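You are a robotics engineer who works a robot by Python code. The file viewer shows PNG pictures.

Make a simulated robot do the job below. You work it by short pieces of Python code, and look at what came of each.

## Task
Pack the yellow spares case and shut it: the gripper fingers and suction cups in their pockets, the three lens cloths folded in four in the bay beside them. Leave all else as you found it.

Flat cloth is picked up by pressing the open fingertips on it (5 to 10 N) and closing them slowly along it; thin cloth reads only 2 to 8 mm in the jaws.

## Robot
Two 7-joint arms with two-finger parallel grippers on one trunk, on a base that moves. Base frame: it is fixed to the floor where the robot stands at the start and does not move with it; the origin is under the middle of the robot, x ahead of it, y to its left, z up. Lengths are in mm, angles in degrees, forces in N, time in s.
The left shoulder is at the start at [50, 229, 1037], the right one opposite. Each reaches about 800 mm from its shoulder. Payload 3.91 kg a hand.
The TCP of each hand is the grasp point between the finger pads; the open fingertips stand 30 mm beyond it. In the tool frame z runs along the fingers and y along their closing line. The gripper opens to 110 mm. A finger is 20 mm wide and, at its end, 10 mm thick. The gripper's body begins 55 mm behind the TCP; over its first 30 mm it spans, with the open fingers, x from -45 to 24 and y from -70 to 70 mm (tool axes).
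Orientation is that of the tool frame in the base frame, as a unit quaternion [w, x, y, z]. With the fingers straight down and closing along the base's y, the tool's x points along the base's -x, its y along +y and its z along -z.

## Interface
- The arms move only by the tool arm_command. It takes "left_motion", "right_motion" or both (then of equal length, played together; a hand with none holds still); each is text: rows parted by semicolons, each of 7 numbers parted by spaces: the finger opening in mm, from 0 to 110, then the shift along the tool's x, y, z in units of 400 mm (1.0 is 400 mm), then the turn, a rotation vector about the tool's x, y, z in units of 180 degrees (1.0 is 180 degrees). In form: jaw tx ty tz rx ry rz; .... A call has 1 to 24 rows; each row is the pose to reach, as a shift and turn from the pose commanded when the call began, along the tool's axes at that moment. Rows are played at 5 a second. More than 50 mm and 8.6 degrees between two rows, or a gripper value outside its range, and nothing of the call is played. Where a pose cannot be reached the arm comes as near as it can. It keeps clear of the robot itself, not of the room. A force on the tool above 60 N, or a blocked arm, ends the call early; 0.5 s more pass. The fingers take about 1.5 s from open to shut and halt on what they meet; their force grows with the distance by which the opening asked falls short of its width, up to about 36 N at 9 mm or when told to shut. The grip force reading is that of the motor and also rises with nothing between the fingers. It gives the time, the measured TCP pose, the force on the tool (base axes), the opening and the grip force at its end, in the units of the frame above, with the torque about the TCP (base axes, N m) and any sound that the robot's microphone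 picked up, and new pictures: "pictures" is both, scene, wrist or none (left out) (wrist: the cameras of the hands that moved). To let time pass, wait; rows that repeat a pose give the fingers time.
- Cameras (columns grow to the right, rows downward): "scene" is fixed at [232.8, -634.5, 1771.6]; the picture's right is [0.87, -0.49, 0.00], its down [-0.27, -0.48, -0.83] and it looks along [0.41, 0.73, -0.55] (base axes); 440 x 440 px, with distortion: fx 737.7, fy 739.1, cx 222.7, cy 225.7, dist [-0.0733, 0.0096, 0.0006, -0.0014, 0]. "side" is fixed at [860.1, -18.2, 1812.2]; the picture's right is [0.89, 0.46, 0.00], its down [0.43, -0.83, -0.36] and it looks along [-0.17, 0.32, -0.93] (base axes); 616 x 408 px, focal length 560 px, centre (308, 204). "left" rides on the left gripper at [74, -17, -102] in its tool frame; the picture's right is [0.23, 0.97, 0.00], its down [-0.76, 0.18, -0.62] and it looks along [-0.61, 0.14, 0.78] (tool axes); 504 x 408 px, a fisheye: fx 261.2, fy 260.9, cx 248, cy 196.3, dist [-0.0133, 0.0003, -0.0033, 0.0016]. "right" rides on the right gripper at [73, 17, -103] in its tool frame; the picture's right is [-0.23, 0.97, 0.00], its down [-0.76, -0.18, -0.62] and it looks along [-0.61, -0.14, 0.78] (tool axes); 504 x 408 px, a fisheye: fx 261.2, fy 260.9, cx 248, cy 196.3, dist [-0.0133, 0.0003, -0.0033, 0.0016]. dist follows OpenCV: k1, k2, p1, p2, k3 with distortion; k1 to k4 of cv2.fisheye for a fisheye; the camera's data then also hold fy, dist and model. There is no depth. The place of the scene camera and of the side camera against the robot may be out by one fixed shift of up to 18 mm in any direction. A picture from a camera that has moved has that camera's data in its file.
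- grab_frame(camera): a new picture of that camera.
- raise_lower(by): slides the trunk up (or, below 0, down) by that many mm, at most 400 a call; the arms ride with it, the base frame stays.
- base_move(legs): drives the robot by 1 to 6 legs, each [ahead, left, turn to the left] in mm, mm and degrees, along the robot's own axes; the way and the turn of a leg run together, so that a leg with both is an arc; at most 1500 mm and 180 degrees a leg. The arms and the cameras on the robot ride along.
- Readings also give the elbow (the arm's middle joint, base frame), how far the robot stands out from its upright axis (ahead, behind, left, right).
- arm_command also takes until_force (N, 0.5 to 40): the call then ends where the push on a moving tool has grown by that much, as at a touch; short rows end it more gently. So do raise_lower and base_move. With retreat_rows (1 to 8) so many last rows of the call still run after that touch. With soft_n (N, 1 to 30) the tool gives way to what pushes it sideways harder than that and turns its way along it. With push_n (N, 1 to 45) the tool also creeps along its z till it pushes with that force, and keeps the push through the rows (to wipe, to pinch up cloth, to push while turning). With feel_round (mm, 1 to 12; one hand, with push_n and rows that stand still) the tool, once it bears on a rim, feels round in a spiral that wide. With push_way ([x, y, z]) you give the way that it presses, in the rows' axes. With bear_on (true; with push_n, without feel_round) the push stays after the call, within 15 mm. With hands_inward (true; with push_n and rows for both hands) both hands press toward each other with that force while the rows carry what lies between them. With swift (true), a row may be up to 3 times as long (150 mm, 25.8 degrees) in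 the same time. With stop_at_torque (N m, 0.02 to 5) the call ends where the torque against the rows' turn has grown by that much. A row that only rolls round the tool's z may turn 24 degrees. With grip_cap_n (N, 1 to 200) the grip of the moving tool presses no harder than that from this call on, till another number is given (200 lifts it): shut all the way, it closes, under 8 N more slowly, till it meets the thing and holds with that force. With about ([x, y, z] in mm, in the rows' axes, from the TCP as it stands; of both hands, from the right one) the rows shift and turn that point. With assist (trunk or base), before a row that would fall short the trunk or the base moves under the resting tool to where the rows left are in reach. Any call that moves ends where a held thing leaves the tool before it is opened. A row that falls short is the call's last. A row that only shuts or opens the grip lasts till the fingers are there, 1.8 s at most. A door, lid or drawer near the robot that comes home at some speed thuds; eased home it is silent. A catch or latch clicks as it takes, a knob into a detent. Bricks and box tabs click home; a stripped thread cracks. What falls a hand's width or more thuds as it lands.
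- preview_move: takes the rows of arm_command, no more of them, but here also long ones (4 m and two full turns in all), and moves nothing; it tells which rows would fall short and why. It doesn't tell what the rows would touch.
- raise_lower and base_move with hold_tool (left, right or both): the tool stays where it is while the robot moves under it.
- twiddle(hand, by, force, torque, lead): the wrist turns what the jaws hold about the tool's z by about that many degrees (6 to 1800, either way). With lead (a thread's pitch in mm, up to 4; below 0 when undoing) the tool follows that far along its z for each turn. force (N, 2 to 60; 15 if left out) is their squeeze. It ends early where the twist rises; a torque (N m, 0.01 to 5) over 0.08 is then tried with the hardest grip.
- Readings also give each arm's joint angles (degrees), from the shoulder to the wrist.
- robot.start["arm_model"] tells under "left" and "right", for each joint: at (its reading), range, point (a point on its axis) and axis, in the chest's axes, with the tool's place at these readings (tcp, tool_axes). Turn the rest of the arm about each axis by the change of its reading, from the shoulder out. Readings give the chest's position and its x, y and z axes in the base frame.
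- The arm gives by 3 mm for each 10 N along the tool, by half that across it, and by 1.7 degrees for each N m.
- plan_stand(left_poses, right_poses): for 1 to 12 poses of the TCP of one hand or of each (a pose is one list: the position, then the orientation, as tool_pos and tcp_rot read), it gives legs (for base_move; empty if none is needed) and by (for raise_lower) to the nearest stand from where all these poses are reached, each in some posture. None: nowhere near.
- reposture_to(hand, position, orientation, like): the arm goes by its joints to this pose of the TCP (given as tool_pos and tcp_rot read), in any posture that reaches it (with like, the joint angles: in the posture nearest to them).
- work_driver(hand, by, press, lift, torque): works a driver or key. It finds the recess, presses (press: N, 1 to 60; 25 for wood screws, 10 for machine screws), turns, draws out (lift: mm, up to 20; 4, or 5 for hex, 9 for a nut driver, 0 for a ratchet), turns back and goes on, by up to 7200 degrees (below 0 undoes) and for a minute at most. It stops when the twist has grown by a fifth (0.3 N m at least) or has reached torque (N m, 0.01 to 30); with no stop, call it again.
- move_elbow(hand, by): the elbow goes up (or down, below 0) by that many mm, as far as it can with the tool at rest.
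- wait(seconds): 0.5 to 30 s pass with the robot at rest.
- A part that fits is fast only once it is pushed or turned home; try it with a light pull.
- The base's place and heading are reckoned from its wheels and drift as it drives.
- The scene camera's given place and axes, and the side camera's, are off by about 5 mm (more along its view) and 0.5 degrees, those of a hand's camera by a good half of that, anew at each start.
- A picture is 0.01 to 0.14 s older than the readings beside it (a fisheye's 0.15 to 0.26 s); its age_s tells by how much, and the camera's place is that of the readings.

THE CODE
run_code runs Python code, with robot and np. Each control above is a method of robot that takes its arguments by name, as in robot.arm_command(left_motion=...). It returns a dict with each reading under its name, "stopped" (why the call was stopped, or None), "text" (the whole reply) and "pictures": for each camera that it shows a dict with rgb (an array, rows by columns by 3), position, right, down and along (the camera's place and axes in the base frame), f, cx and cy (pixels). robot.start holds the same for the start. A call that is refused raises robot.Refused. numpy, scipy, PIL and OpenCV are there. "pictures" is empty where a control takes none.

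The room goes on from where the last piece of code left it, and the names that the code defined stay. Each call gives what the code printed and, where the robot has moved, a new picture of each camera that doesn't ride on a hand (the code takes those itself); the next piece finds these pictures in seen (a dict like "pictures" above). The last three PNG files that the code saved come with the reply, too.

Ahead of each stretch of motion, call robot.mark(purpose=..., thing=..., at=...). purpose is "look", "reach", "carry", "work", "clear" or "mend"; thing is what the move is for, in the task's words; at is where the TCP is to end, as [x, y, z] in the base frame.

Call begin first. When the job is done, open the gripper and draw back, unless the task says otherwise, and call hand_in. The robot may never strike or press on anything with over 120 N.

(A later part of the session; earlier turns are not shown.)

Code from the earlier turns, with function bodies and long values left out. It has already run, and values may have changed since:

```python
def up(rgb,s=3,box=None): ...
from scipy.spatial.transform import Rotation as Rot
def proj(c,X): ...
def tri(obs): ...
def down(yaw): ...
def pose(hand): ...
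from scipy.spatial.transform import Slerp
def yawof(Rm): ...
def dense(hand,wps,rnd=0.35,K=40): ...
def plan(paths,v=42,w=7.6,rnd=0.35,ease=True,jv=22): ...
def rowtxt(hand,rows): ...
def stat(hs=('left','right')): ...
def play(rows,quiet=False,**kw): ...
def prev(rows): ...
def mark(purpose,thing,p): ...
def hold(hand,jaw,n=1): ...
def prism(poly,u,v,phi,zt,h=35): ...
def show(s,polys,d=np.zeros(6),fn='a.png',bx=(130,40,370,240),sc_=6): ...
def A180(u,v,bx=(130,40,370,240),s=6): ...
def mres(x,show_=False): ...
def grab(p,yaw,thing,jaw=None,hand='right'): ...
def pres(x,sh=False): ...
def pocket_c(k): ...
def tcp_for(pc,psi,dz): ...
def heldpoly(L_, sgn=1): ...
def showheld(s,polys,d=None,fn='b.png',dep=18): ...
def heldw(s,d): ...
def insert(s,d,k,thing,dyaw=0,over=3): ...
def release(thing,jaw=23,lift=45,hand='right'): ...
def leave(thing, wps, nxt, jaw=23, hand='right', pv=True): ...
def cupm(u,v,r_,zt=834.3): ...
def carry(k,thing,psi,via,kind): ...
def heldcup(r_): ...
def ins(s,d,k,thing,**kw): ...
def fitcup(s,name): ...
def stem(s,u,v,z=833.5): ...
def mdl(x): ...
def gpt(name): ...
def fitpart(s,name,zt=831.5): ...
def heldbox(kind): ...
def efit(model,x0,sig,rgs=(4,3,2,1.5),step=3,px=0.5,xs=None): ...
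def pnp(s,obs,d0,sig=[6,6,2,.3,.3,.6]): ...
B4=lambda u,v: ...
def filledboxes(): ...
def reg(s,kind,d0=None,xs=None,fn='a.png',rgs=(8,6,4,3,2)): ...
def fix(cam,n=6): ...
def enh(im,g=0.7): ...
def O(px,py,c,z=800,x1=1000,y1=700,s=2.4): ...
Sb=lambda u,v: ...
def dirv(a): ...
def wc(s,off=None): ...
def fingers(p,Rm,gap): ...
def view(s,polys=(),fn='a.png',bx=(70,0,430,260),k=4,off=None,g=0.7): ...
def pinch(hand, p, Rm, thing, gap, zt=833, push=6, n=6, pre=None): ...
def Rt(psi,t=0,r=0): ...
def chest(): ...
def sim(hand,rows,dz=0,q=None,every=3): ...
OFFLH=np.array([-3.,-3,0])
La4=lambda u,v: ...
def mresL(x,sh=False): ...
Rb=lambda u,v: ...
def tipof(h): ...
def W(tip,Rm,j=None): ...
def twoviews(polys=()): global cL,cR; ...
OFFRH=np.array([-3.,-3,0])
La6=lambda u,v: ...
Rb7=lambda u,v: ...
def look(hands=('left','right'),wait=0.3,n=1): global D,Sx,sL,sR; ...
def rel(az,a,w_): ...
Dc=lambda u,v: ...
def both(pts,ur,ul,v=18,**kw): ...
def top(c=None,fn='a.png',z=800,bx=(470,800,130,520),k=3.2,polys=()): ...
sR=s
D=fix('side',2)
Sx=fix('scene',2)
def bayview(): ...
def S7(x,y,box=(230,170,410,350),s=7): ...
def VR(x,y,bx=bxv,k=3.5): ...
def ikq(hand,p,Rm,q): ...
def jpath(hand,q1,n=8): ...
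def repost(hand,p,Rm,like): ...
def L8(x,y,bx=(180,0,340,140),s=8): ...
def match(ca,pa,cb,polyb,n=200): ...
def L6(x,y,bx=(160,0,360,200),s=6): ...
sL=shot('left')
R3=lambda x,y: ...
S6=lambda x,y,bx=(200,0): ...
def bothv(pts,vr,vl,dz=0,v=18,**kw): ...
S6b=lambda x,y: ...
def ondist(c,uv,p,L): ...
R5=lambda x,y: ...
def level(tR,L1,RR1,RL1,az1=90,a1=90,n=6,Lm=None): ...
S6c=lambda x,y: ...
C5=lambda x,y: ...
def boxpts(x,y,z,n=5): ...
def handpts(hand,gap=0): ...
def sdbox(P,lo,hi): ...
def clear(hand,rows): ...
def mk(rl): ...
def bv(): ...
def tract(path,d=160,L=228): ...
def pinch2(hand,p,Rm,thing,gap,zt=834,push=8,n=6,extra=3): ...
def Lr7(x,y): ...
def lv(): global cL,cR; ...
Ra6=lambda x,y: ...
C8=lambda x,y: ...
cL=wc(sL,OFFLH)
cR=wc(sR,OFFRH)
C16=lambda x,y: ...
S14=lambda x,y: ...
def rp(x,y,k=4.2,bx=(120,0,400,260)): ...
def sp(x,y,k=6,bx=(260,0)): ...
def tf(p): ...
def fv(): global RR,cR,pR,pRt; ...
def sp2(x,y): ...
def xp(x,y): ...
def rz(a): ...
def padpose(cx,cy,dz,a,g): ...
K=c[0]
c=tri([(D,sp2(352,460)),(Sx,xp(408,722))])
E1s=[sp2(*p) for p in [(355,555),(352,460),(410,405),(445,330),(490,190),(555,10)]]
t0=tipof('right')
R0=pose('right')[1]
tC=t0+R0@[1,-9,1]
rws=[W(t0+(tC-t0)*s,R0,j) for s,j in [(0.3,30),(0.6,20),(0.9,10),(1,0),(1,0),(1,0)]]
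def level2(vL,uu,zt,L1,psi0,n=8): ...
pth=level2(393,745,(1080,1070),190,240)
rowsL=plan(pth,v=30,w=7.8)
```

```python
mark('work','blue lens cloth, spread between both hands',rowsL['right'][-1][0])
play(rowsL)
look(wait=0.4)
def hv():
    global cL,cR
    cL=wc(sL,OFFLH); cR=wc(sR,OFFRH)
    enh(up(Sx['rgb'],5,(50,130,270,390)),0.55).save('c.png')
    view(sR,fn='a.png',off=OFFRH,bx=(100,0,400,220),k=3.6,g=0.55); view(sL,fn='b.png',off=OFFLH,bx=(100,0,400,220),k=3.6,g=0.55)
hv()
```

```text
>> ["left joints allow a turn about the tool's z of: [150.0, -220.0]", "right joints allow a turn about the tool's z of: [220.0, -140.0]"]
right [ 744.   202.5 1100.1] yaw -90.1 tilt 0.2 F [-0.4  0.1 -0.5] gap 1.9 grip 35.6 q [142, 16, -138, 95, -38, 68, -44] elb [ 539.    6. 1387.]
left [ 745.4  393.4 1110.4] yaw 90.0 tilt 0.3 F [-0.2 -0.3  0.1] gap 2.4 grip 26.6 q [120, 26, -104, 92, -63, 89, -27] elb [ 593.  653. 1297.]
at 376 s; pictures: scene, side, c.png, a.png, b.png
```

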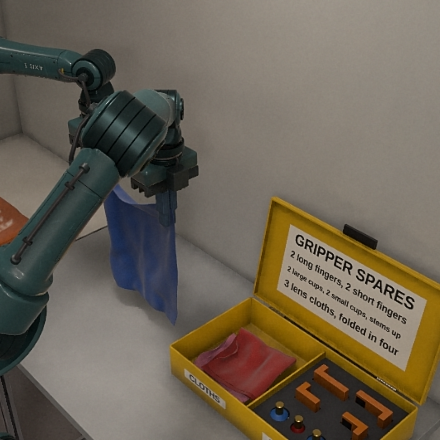

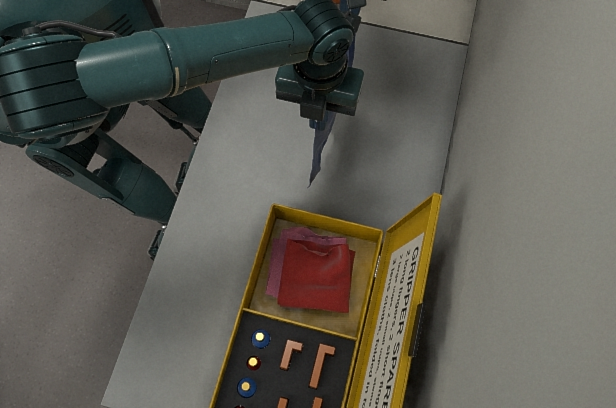

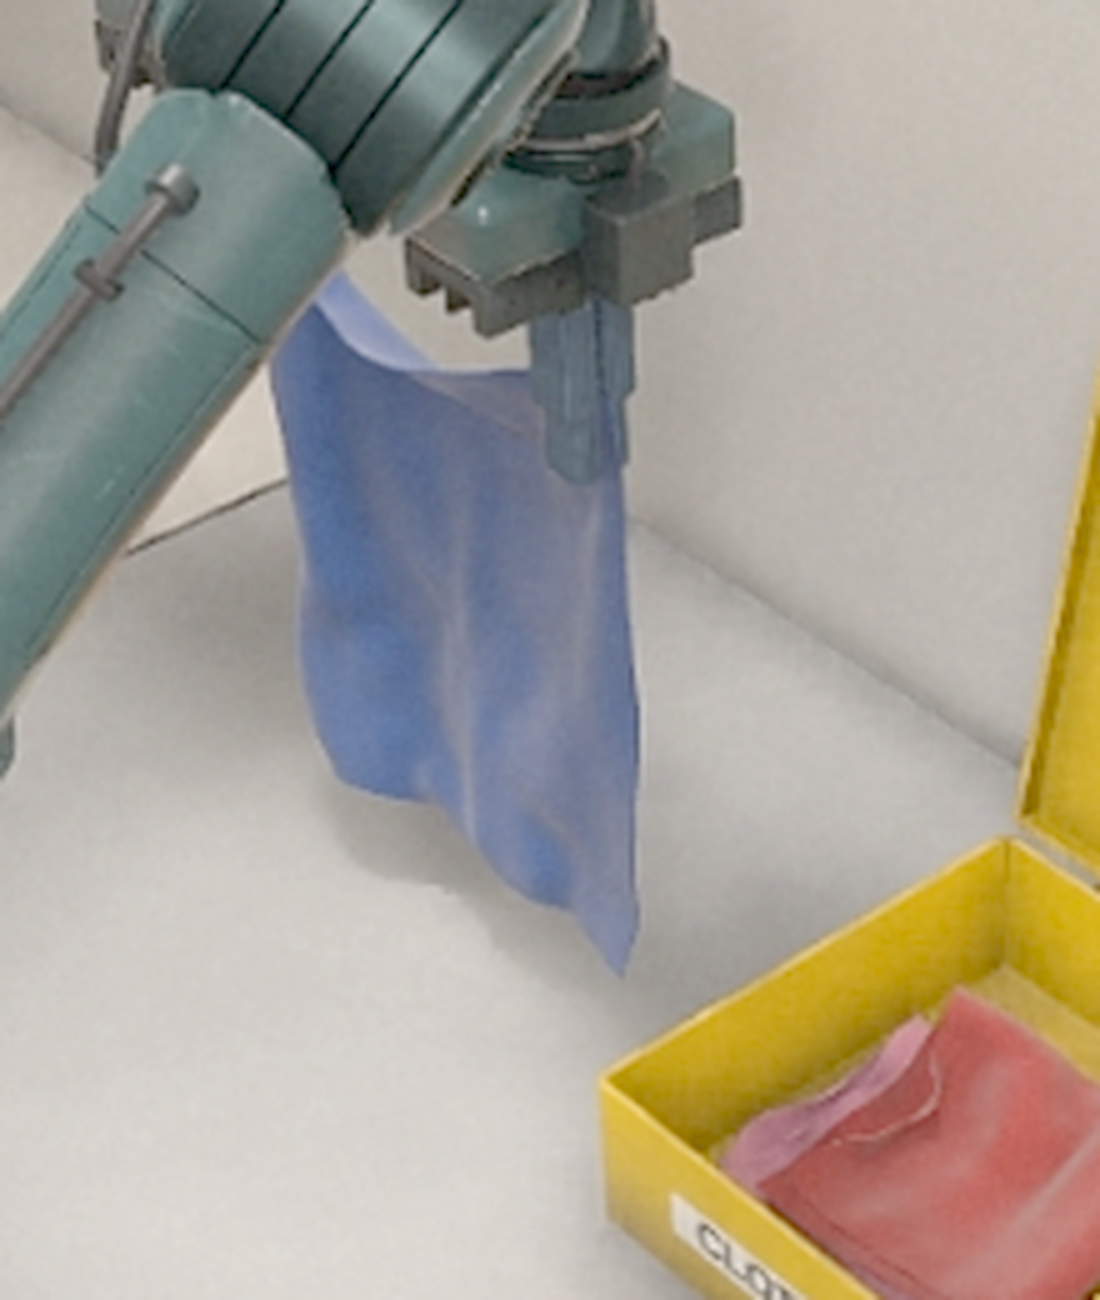

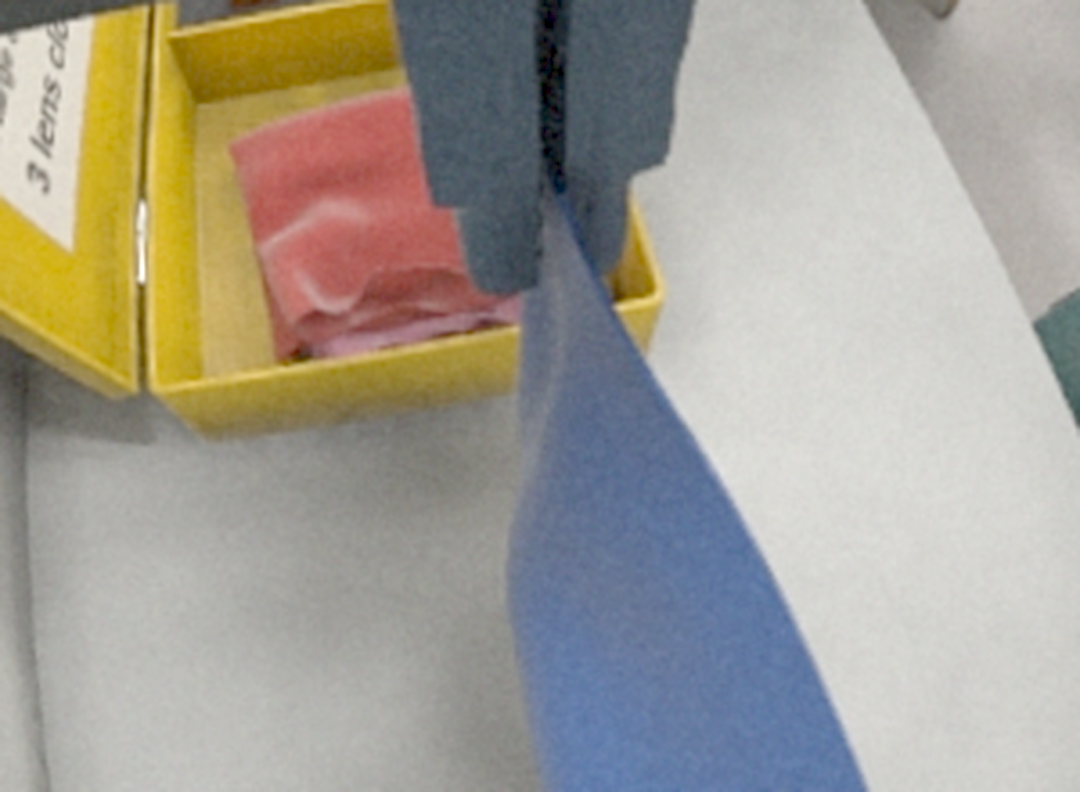

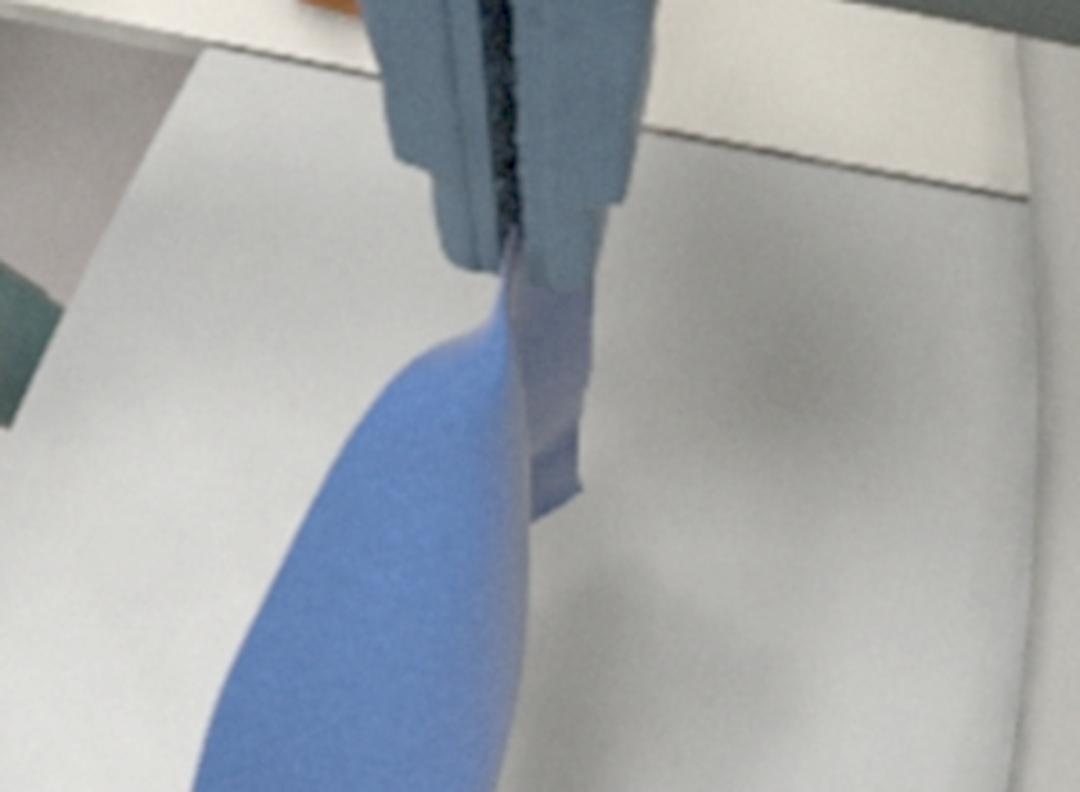

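```python
def wp(x,y,k=3.6,bx=(100,0,400,220)): return (bx[2]-x/k-0.5,bx[3]-y/k-0.5)
def xp5(x,y): return (50+x/5-0.5,130+y/5-0.5)
print('hem R',tri([(Sx,xp5(622,978)),(D,(308,187.5))]))
top_s=[xp5(*p) for p in [(315,305),(345,345),(385,366),(440,371),(525,370)]]
for p in [(600,275),(660,390),(740,510),(810,650),(860,780)]:
    print('R top',match(cR,wp(*p),Sx,top_s))
for p in [(440,345),(390,385),(320,490),(240,650),(200,770)]:
    print('L top',match(cL,wp(*p),Sx,top_s))
for h,c_,px in(('right',cR,(558,187)),('left',cL,(513,228))):
    p,Rm=pose(h); p=p+(OFFRH if h=='right' else OFFLH)
    print(h,[(z,np.round(3.6*(np.array([400,220])-proj(c_,p+Rm@[10,0,z])-0.5))) for z in(0,5,10,15,20,25,30)])
hem=[xp5(*p) for p in [(303,700),(338,778),(425,802),(480,850),(530,900),(575,910),(622,978)]]
print('hem L',match(cL,wp(582,490),Sx,hem))
enh(up(D['rgb'],7,(260,0,400,200)),0.5).save('a.png')
view(sL,fn='b.png',off=OFFLH,bx=(0,0,504,408),k=2.2,g=0.55); view(sR,fn='c.png',off=OFFRH,bx=(0,0,504,408),k=2.2,g=0.55)
```

```text
hem R (array([730.7554454 , 181.53036685, 848.17629455]), [[-0.2, -0.1], [0.1, 0.2]])
R top (array([ 737.,  224., 1098.]), np.float64(3.4), np.float64(4.0))
R top (array([ 734.,  238., 1093.]), np.float64(0.0), np.float64(3.68))
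R top (array([ 728.,  254., 1088.]), np.float64(0.5), np.float64(3.2))
R top (array([ 723.,  273., 1082.]), np.float64(0.3), np.float64(2.55))
R top (array([ 721.,  293., 1076.]), np.float64(0.1), np.float64(1.85))
L top (array([ 736.,  367., 1066.]), np.float64(20.9), np.float64(0.0))
L top (array([ 730.,  357., 1072.]), np.float64(18.9), np.float64(0.0))
L top (array([ 724.,  339., 1080.]), np.float64(5.5), np.float64(0.0))
L top (array([ 718.,  314., 1080.]), np.float64(0.0), np.float64(0.78))
L top (array([ 718.,  294., 1079.]), np.float64(0.2), np.float64(1.59))
right [(0, array([548., 177.])), (5, array([548., 198.])), (10, array([548., 217.])), (15, array([548., 236.])), (20, array([548., 253.])), (25, array([549., 269.])), (30, array([549., 284.]))]
left [(0, array([514., 177.])), (5, array([515., 197.])), (10, array([516., 216.])), (15, array([517., 234.])), (20, array([518., 250.])), (25, array([519., 266.])), (30, array([520., 280.]))]
hem L (array([756., 414., 812.]), np.float64(0.0), np.float64(0.66))
at 376 s; pictures: a.png, b.png, c.png
```

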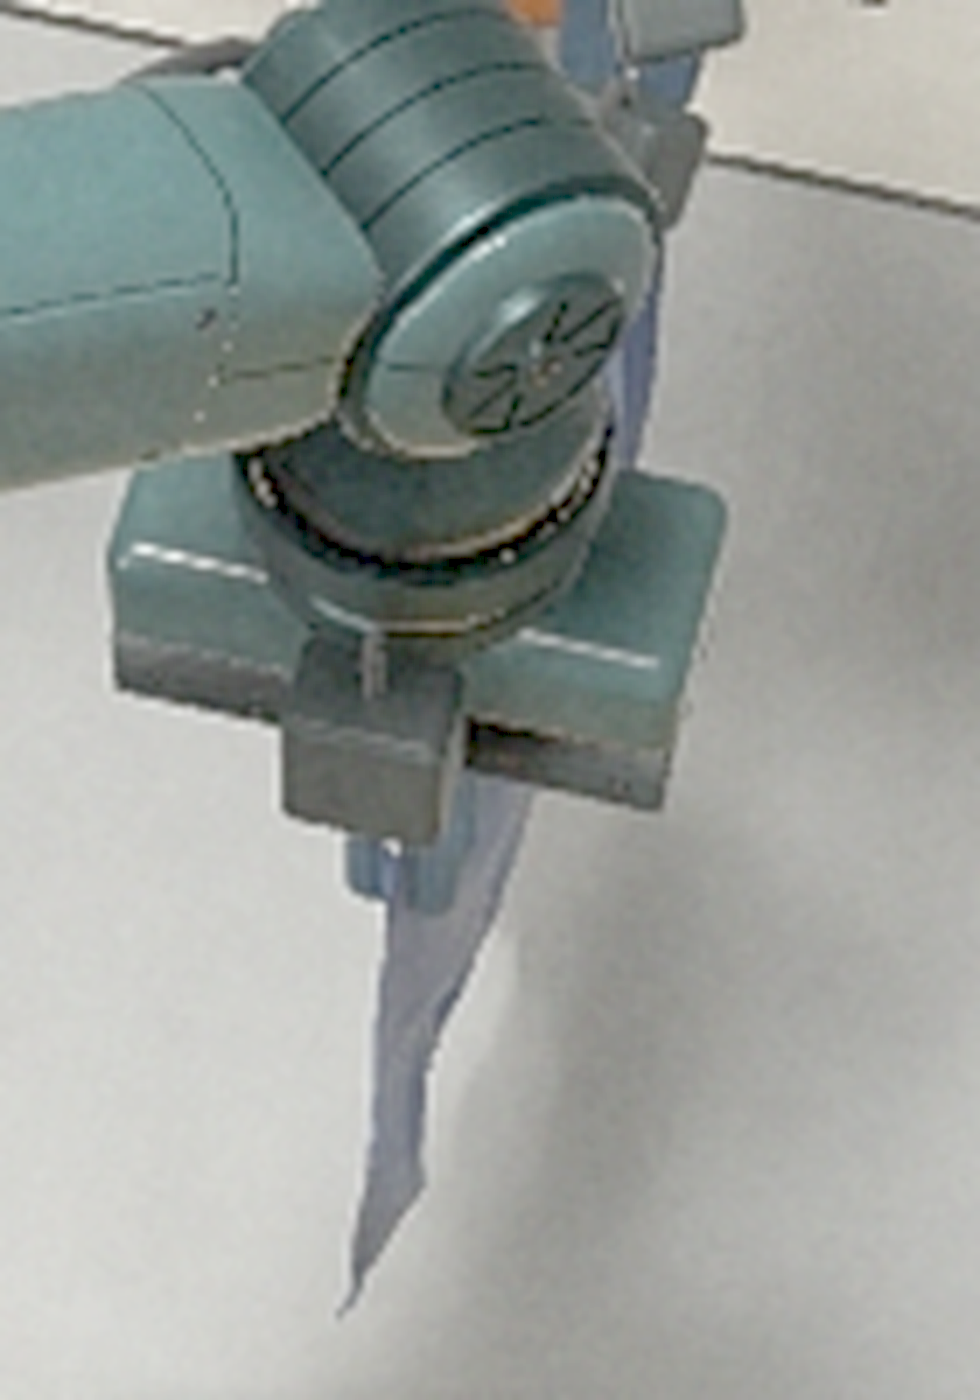

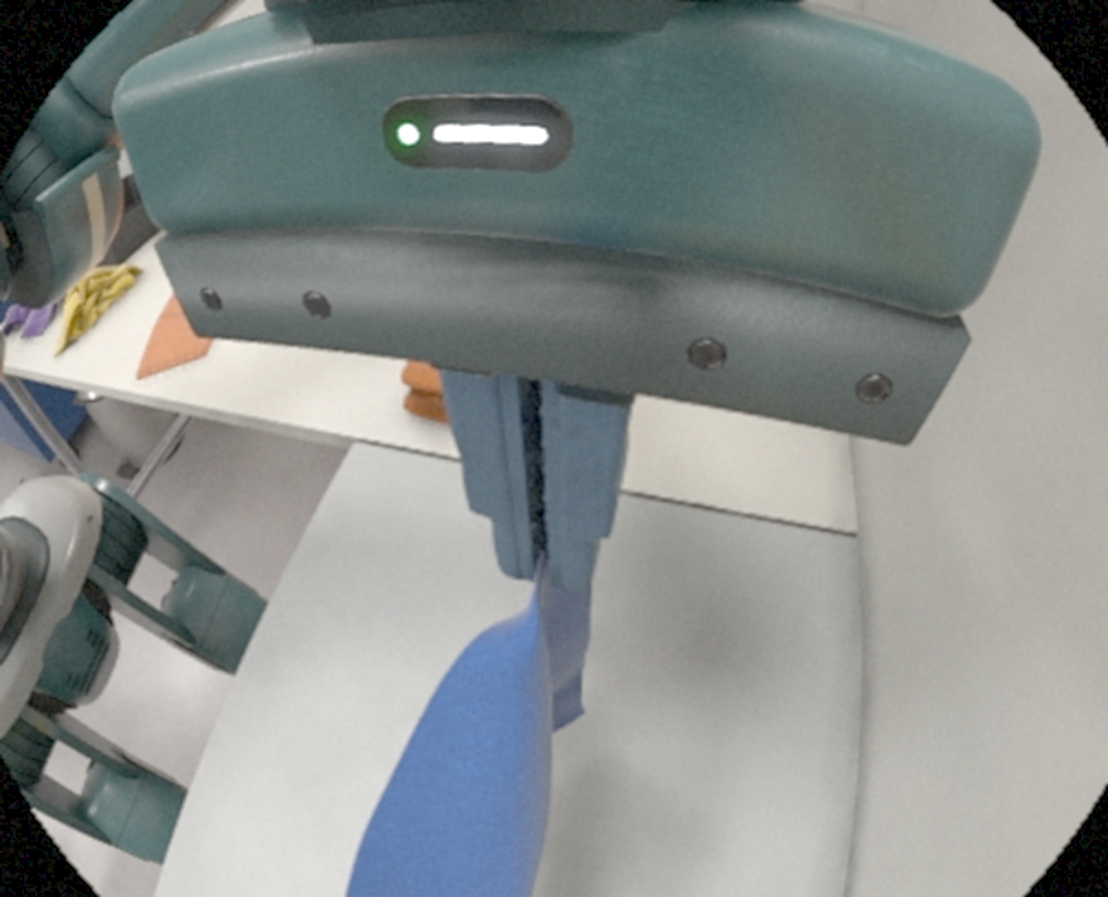

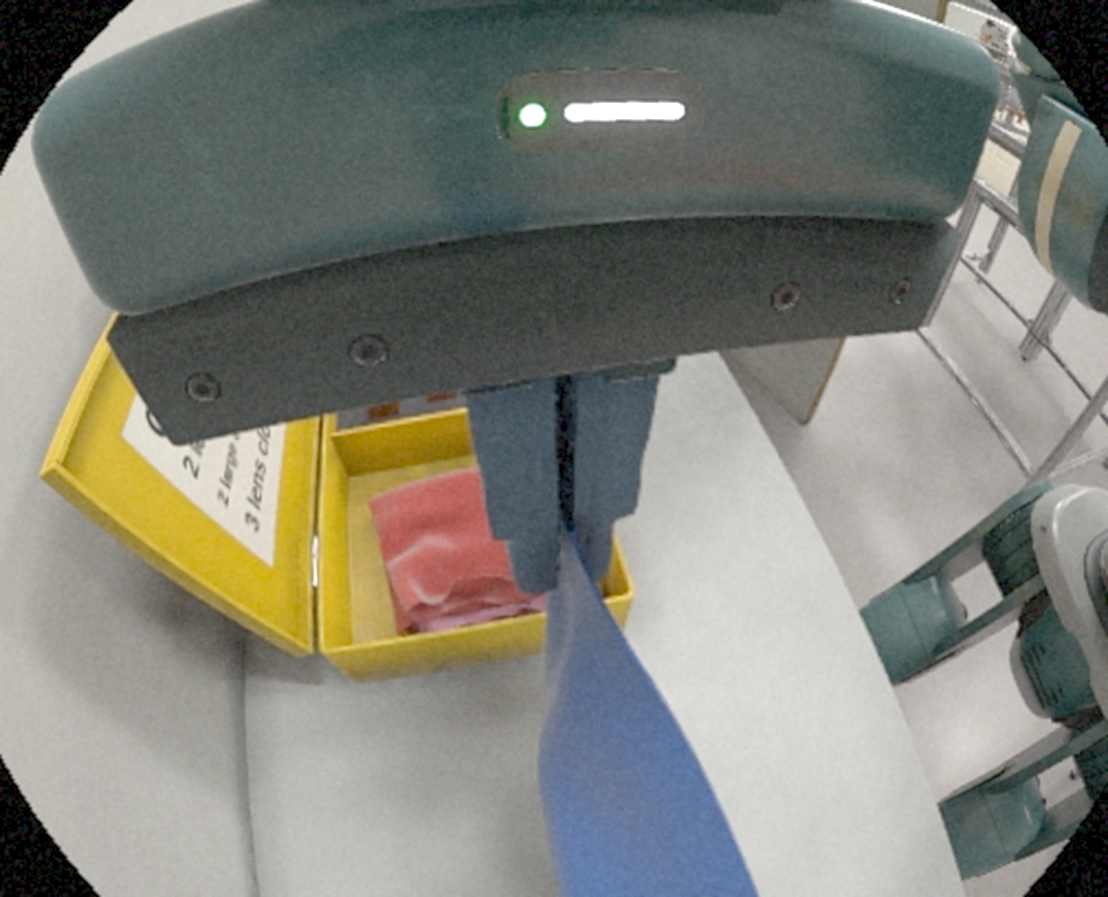

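```python
us=np.array([752,734,776,812,843,864,875,879,880.])-24; zs=np.array([1058,1043,1019,996,968,938,912,897,893.])-1
vr=[200.5,198.5]+[198.5]*7; vl=[397,400]+[400.5]*7
pre={'right':[([740,201.5,1067],down(-90))],'left':[([741,395,1077],down(90))]}
rows={'right':mk(pre['right']+[([u,v,z],down(-90)) for u,v,z in zip(us,vr,zs)]),'left':mk(pre['left']+[([u,v,z+10],down(90)) for u,v,z in zip(us,vl,zs)])}
clear('right',rows['right']); clear('left',rows['left'])
r=prev(rows)
if 'every row' in r['text']:
    mark('work','blue lens cloth, lay the lower half',rows['right'][-1][0])
    play(rows)
    look(wait=0.4); cL=wc(sL,OFFLH); cR=wc(sR,OFFRH)
    top(D,'a.png',bx=(650,950,130,480),k=3.2); top(cR,'b.png',bx=(650,950,130,480),k=3.2); top(cL,'c.png',bx=(650,950,130,480),k=3.2)
```

```text
right clearance {'lid': (22, 8), 'left': (63, 9), 'front': (156, 9), 'back': (64, 9), 'parts': (242, 9), 'wall': (65, 9)}
left clearance {'lid': (174, 8), 'left': (235, 9), 'front': (288, 9), 'back': (235, 9), 'parts': (398, 9), 'wall': (65, 9)}
preview 10 rows: every row is in reach
  >> ["left joints allow a turn about the tool's z of: [130.0, -220.0]", "right joints allow a turn about the tool's z of: [220.0, -130.0]"]
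right [856.7 198.6 921.8] yaw -90.1 tilt 0.2 F [-0.   0.4 -0.1] gap 1.9 grip 36.4 q [104, 14, -125, 67, -64, 67, -46] elb [ 640.   19. 1219.]
left [856.2 399.9 931.7] yaw 89.6 tilt 0.1 F [-0.5 -0.4  0. ] gap 2.4 grip 26.6 q [98, 15, -111, 66, -75, 76, -43] elb [ 643.  601. 1191.]
at 379 s; pictures: scene, side, a.png, b.png, c.png
```

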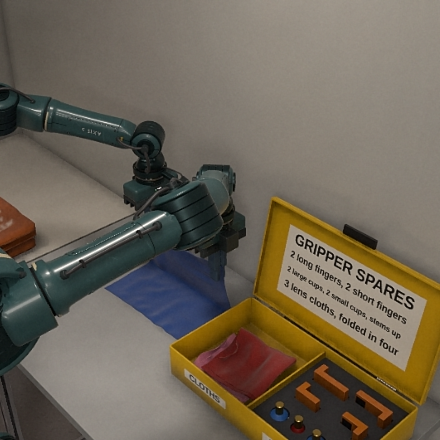

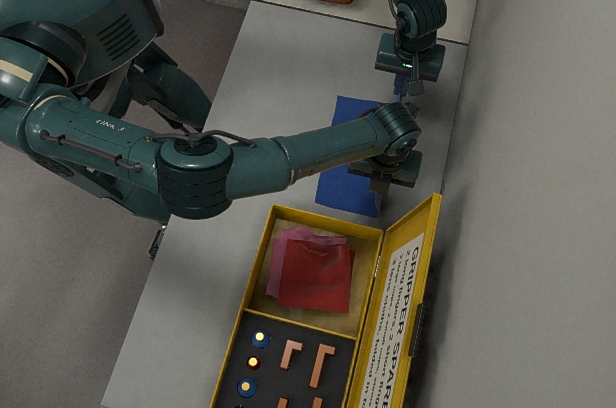

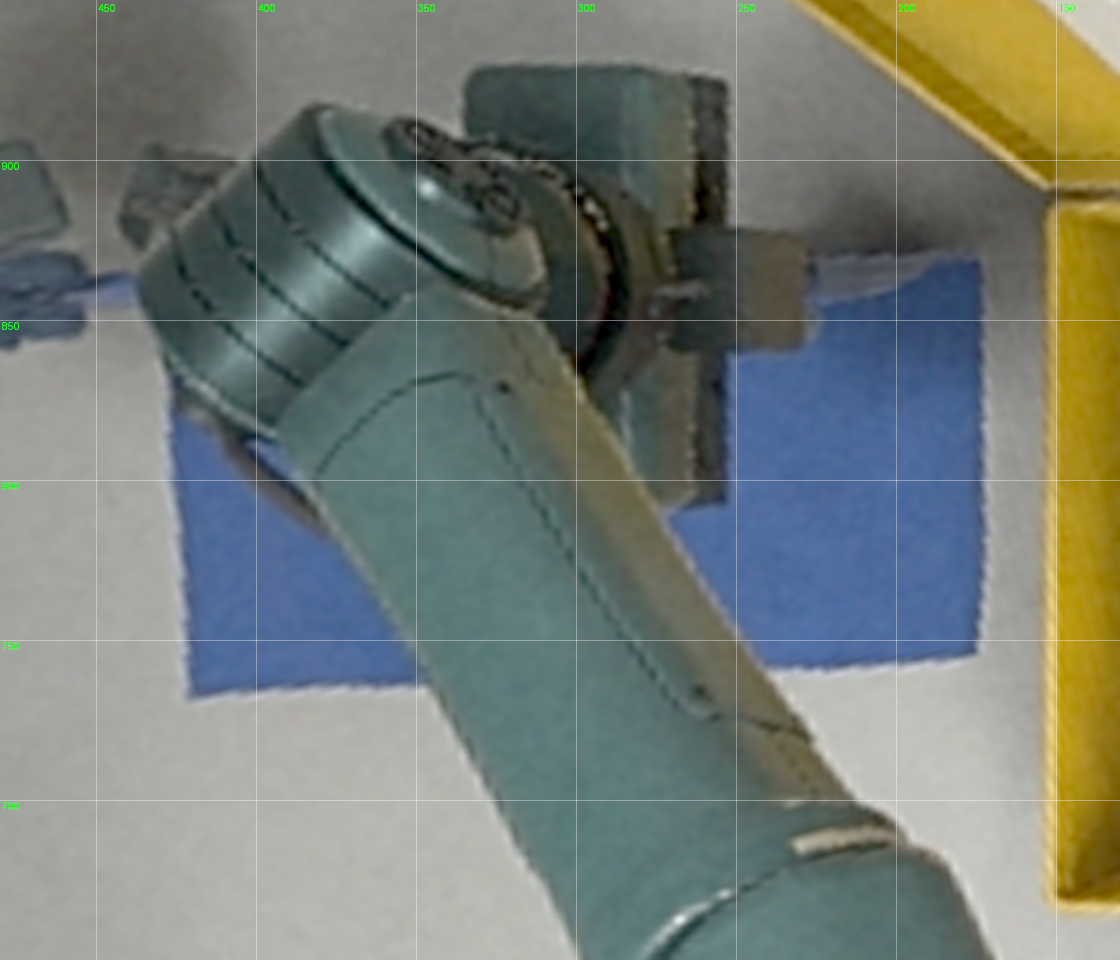

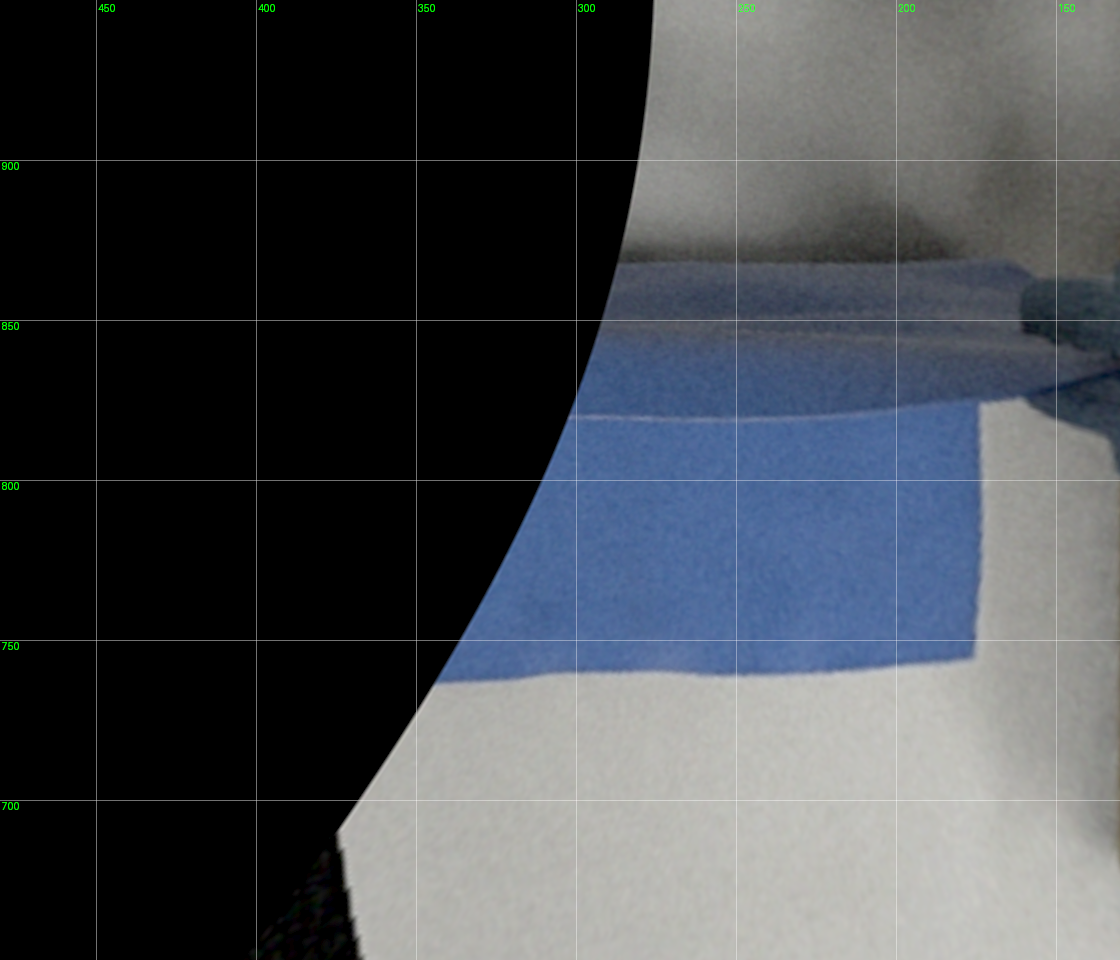

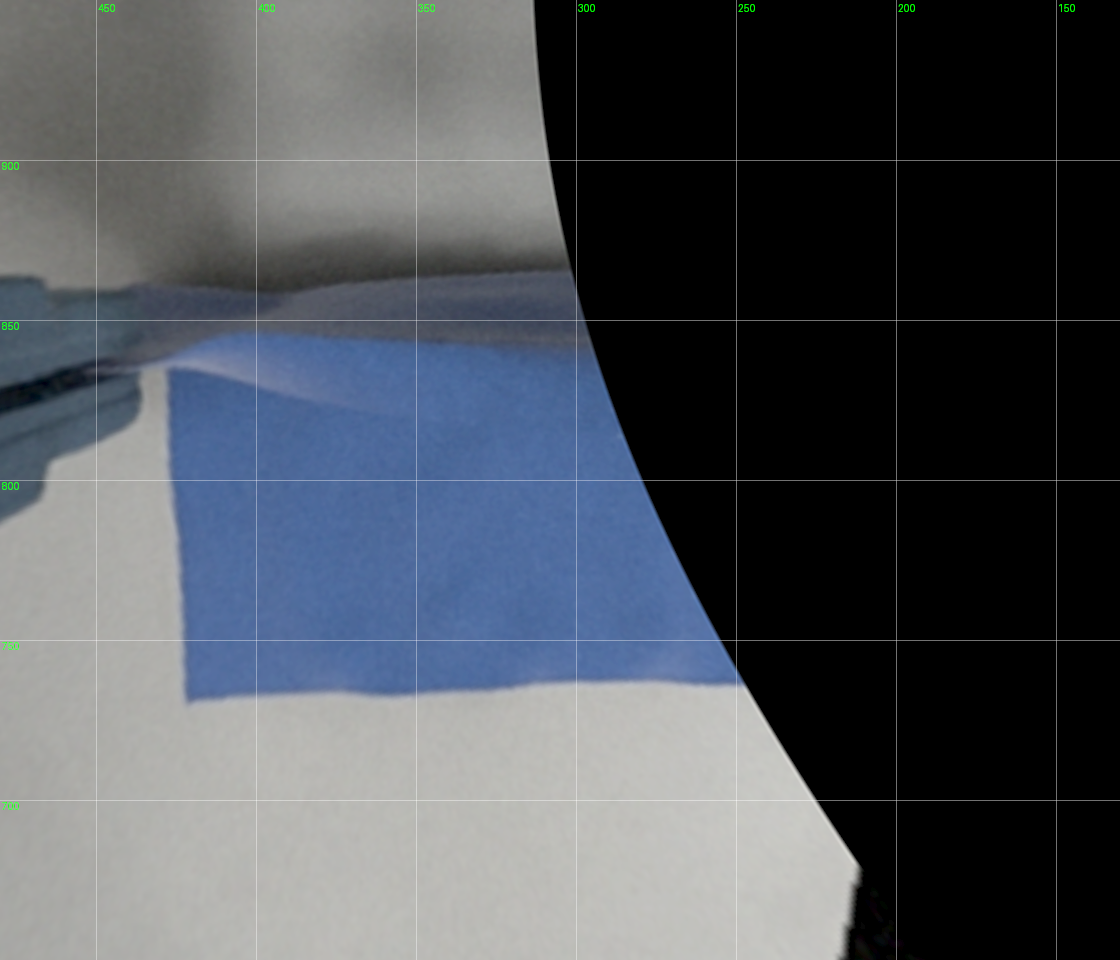

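```python
wr=[W([833,197,888],Rt(-90,0,-9),0),W([796,195,858],Rt(-90,0,-19),0),W([777,193.5,829],Rt(-90,0,-26),0),W([773,193,814],Rt(-90,0,-28),0)]
wl=[W([826,398,897],Rt(90,0,9),0),W([782,395.5,865],Rt(90,0,19),0),W([758,393.8,831],Rt(90,0,26),0),W([752.5,393,814],Rt(90,0,28),0)]
rows=plan({'right':wr,'left':wl},v=22)
print(len(rows['right']),rows['right'][-1][1][:,2],rows['left'][-1][1][:,2]); clear('right',rows['right'])
r=prev(rows)
if 'every row' in r['text']:
    mark('work','blue lens cloth, first fold',rows['right'][-1][0])
    play(rows)
    look(wait=0.3); cL=wc(sL,OFFLH); cR=wc(sR,OFFRH)
    top(D,'a.png',bx=(650,950,130,480),k=3.2); top(cR,'b.png',bx=(680,900,130,350),k=4); top(cL,'c.png',bx=(680,900,260,480),k=4)
```

```text
9 [ 4.69471563e-01  1.66533454e-16 -8.82947593e-01] [ 4.69471563e-01 -1.66533454e-16 -8.82947593e-01]
right clearance {'lid': (23, 0), 'left': (17, 8), 'front': (17, 8), 'back': (64, 0), 'parts': (210, 7), 'wall': (75, 0)}
preview 9 rows: every row is in reach
  >> ["left joints allow a turn about the tool's z of: [210.0, -200.0]", "right joints allow a turn about the tool's z of: [210.0, -200.0]"]
right [758.7 193.7 840.7] yaw -89.9 tilt 27.7 F [-0.   0.3  0.6] gap 1.9 grip 35.8 q [97, 27, -128, 111, -130, 57, 13] elb [ 624.  -49. 1181.]
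left [737.4 392.3 840.4] yaw 90.1 tilt 27.7 F [-0.  -0.2  0.2] gap 2.4 grip 26.8 q [97, 22, -128, 113, -131, 60, 19] elb [ 633.  638. 1182.]
at 381 s; pictures: scene, side, a.png, b.png, c.png
```

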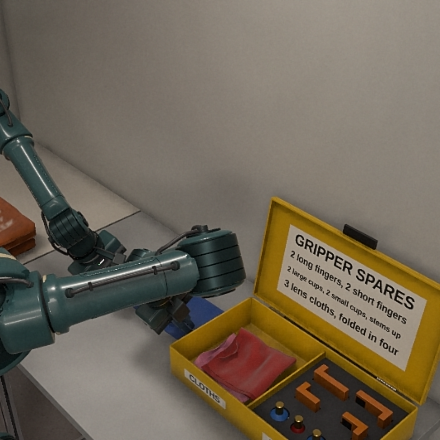

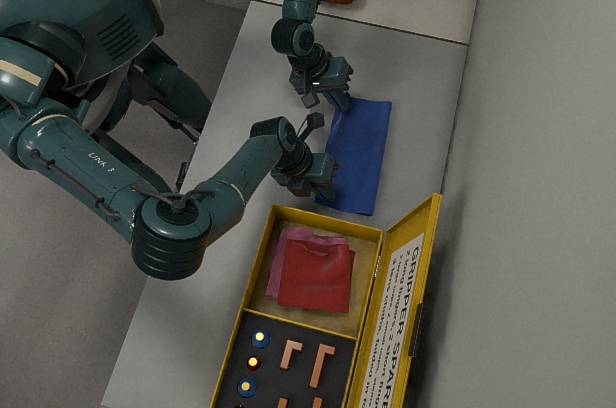

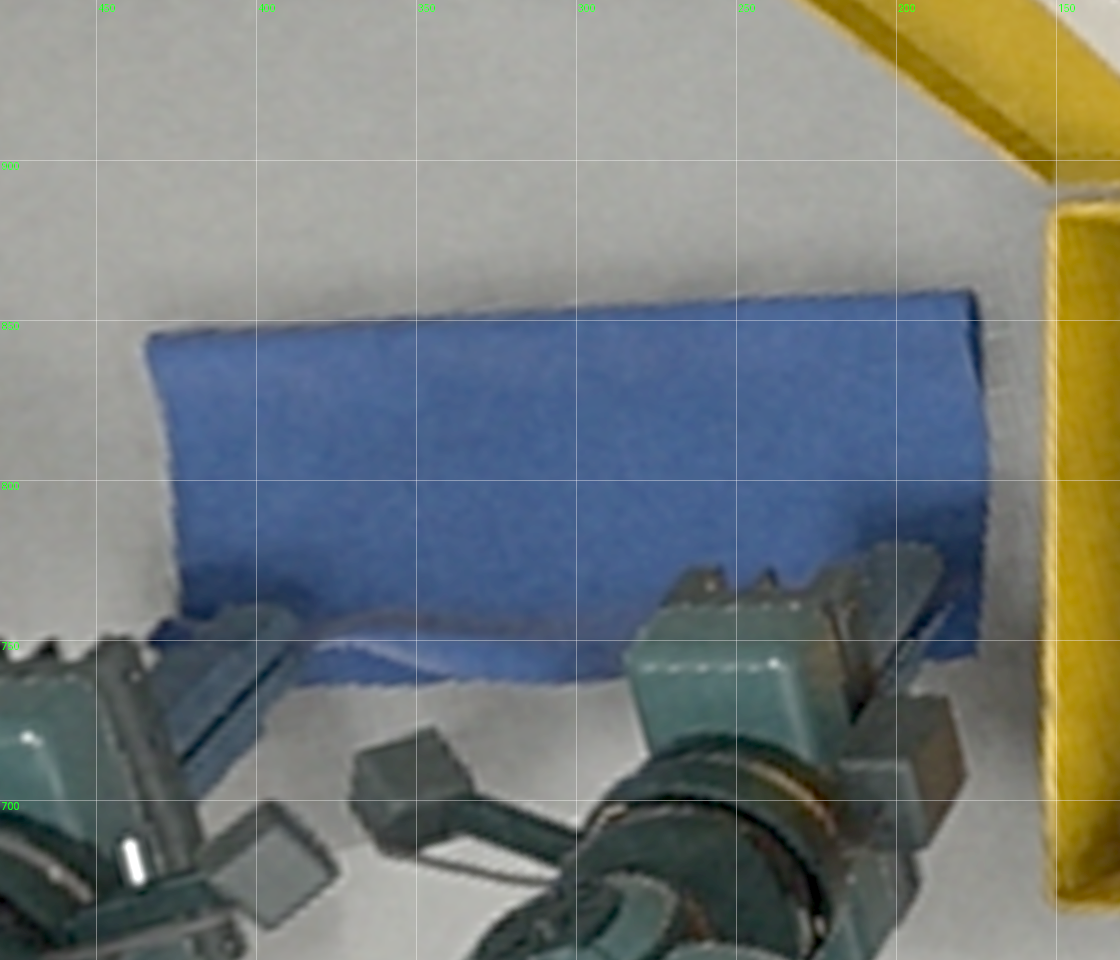

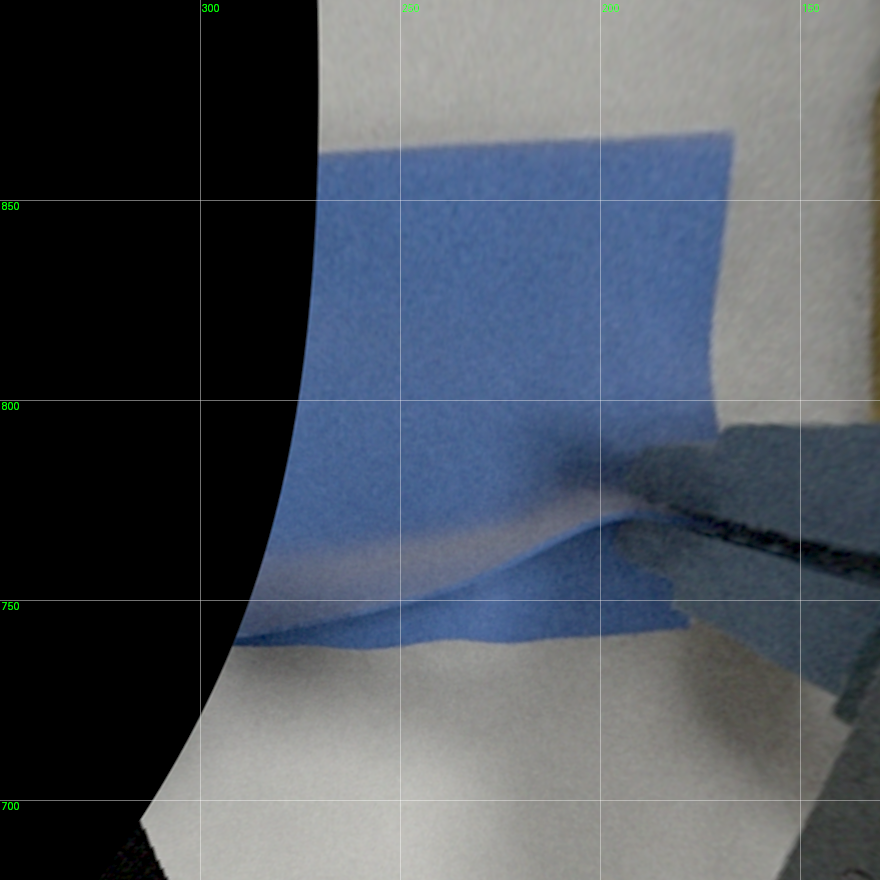

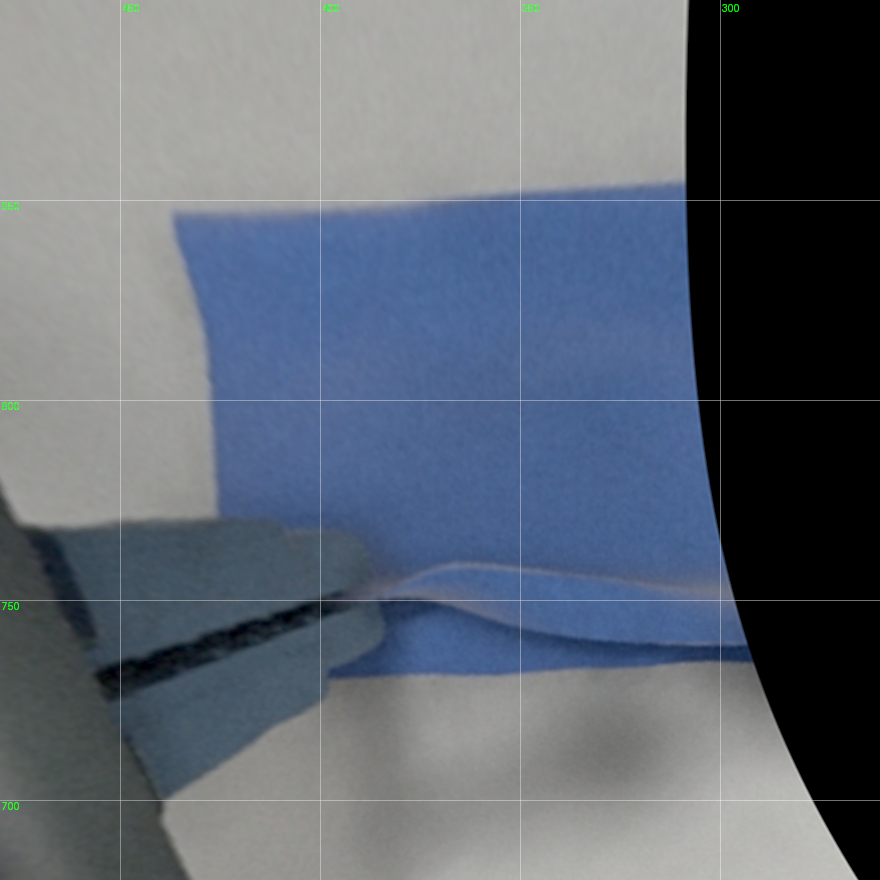

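```python
RRr=Rt(-90,0,-28); RLl=Rt(90,0,28); tr=tipof('right'); tl=tipof('left')
rel_={'right':[W(tr+[-1,0,1],RRr,9),W(tr+[-2,0,2],RRr,17),W(tr+[-3,0,3],RRr,17)],'left':[W(tl+[-1,0,1],RLl,9),W(tl+[-2,0,2],RLl,17),W(tl+[-3,0,3],RLl,17)]}
wr=[W(tr+[-24,0,26],RRr,18),W([752,200,885],Rt(-70,0,-14),24),W([785,197,895],Rt(-30,0,-3),32),W([802,190,865],Rt(0,0,-0.8),36)]
wl=[W(tl+[-24,0,26],RLl,18),W([700,405,885],Rt(85,0,20),18),W([650,445,935],Rt(70,0,8),18),W([610,480,965],Rt(55,0,0),18)]
rows=plan({'right':wr,'left':wl},v=32)
rows={h:rel_[h]+rows[h][1:] for h in rows}
print(len(rows['right'])); clear('right',rows['right'])
r=prev(rows)
if 'every row' in r['text']:
    mark('clear','blue lens cloth, first fold',rows['right'][-1][0])
    play(rows)
    look(wait=0.3,n=2); cL=wc(sL,OFFLH); cR=wc(sR,OFFRH)
    top(D,'a.png',bx=(650,950,130,480),k=3.2); top(cR,'b.png',bx=(700,900,130,330),k=5); enh(up(Sx['rgb'],6,(80,220,260,370)),0.55).save('c.png')
```

```text
17
right clearance {'lid': (57, 16), 'left': (18, 0), 'front': (18, 0), 'back': (72, 16), 'parts': (205, 14), 'wall': (130, 13)}
preview 17 rows: every row is in reach
  >> ["left joints allow a turn about the tool's z of: [120.0, -230.0]", "right joints allow a turn about the tool's z of: [300.0, -40.0]"]
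right [802.2 188.9 894.7] yaw -0.2 tilt 0.9 F [-0.1  0.3  0. ] gap 34.3 grip 0.1 q [100, 24, -118, 84, -78, 66, -124] elb [ 630.  -33. 1198.]
left [610.3 480.2 996. ] yaw 55.2 tilt 0.1 F [-0.4 -0.3  0. ] gap 17.3 grip 0.0 q [124, 48, -121, 134, -76, 72, -48] elb [ 528.  755. 1275.]
at 385 s; pictures: scene, side, a.png, b.png, c.png
```

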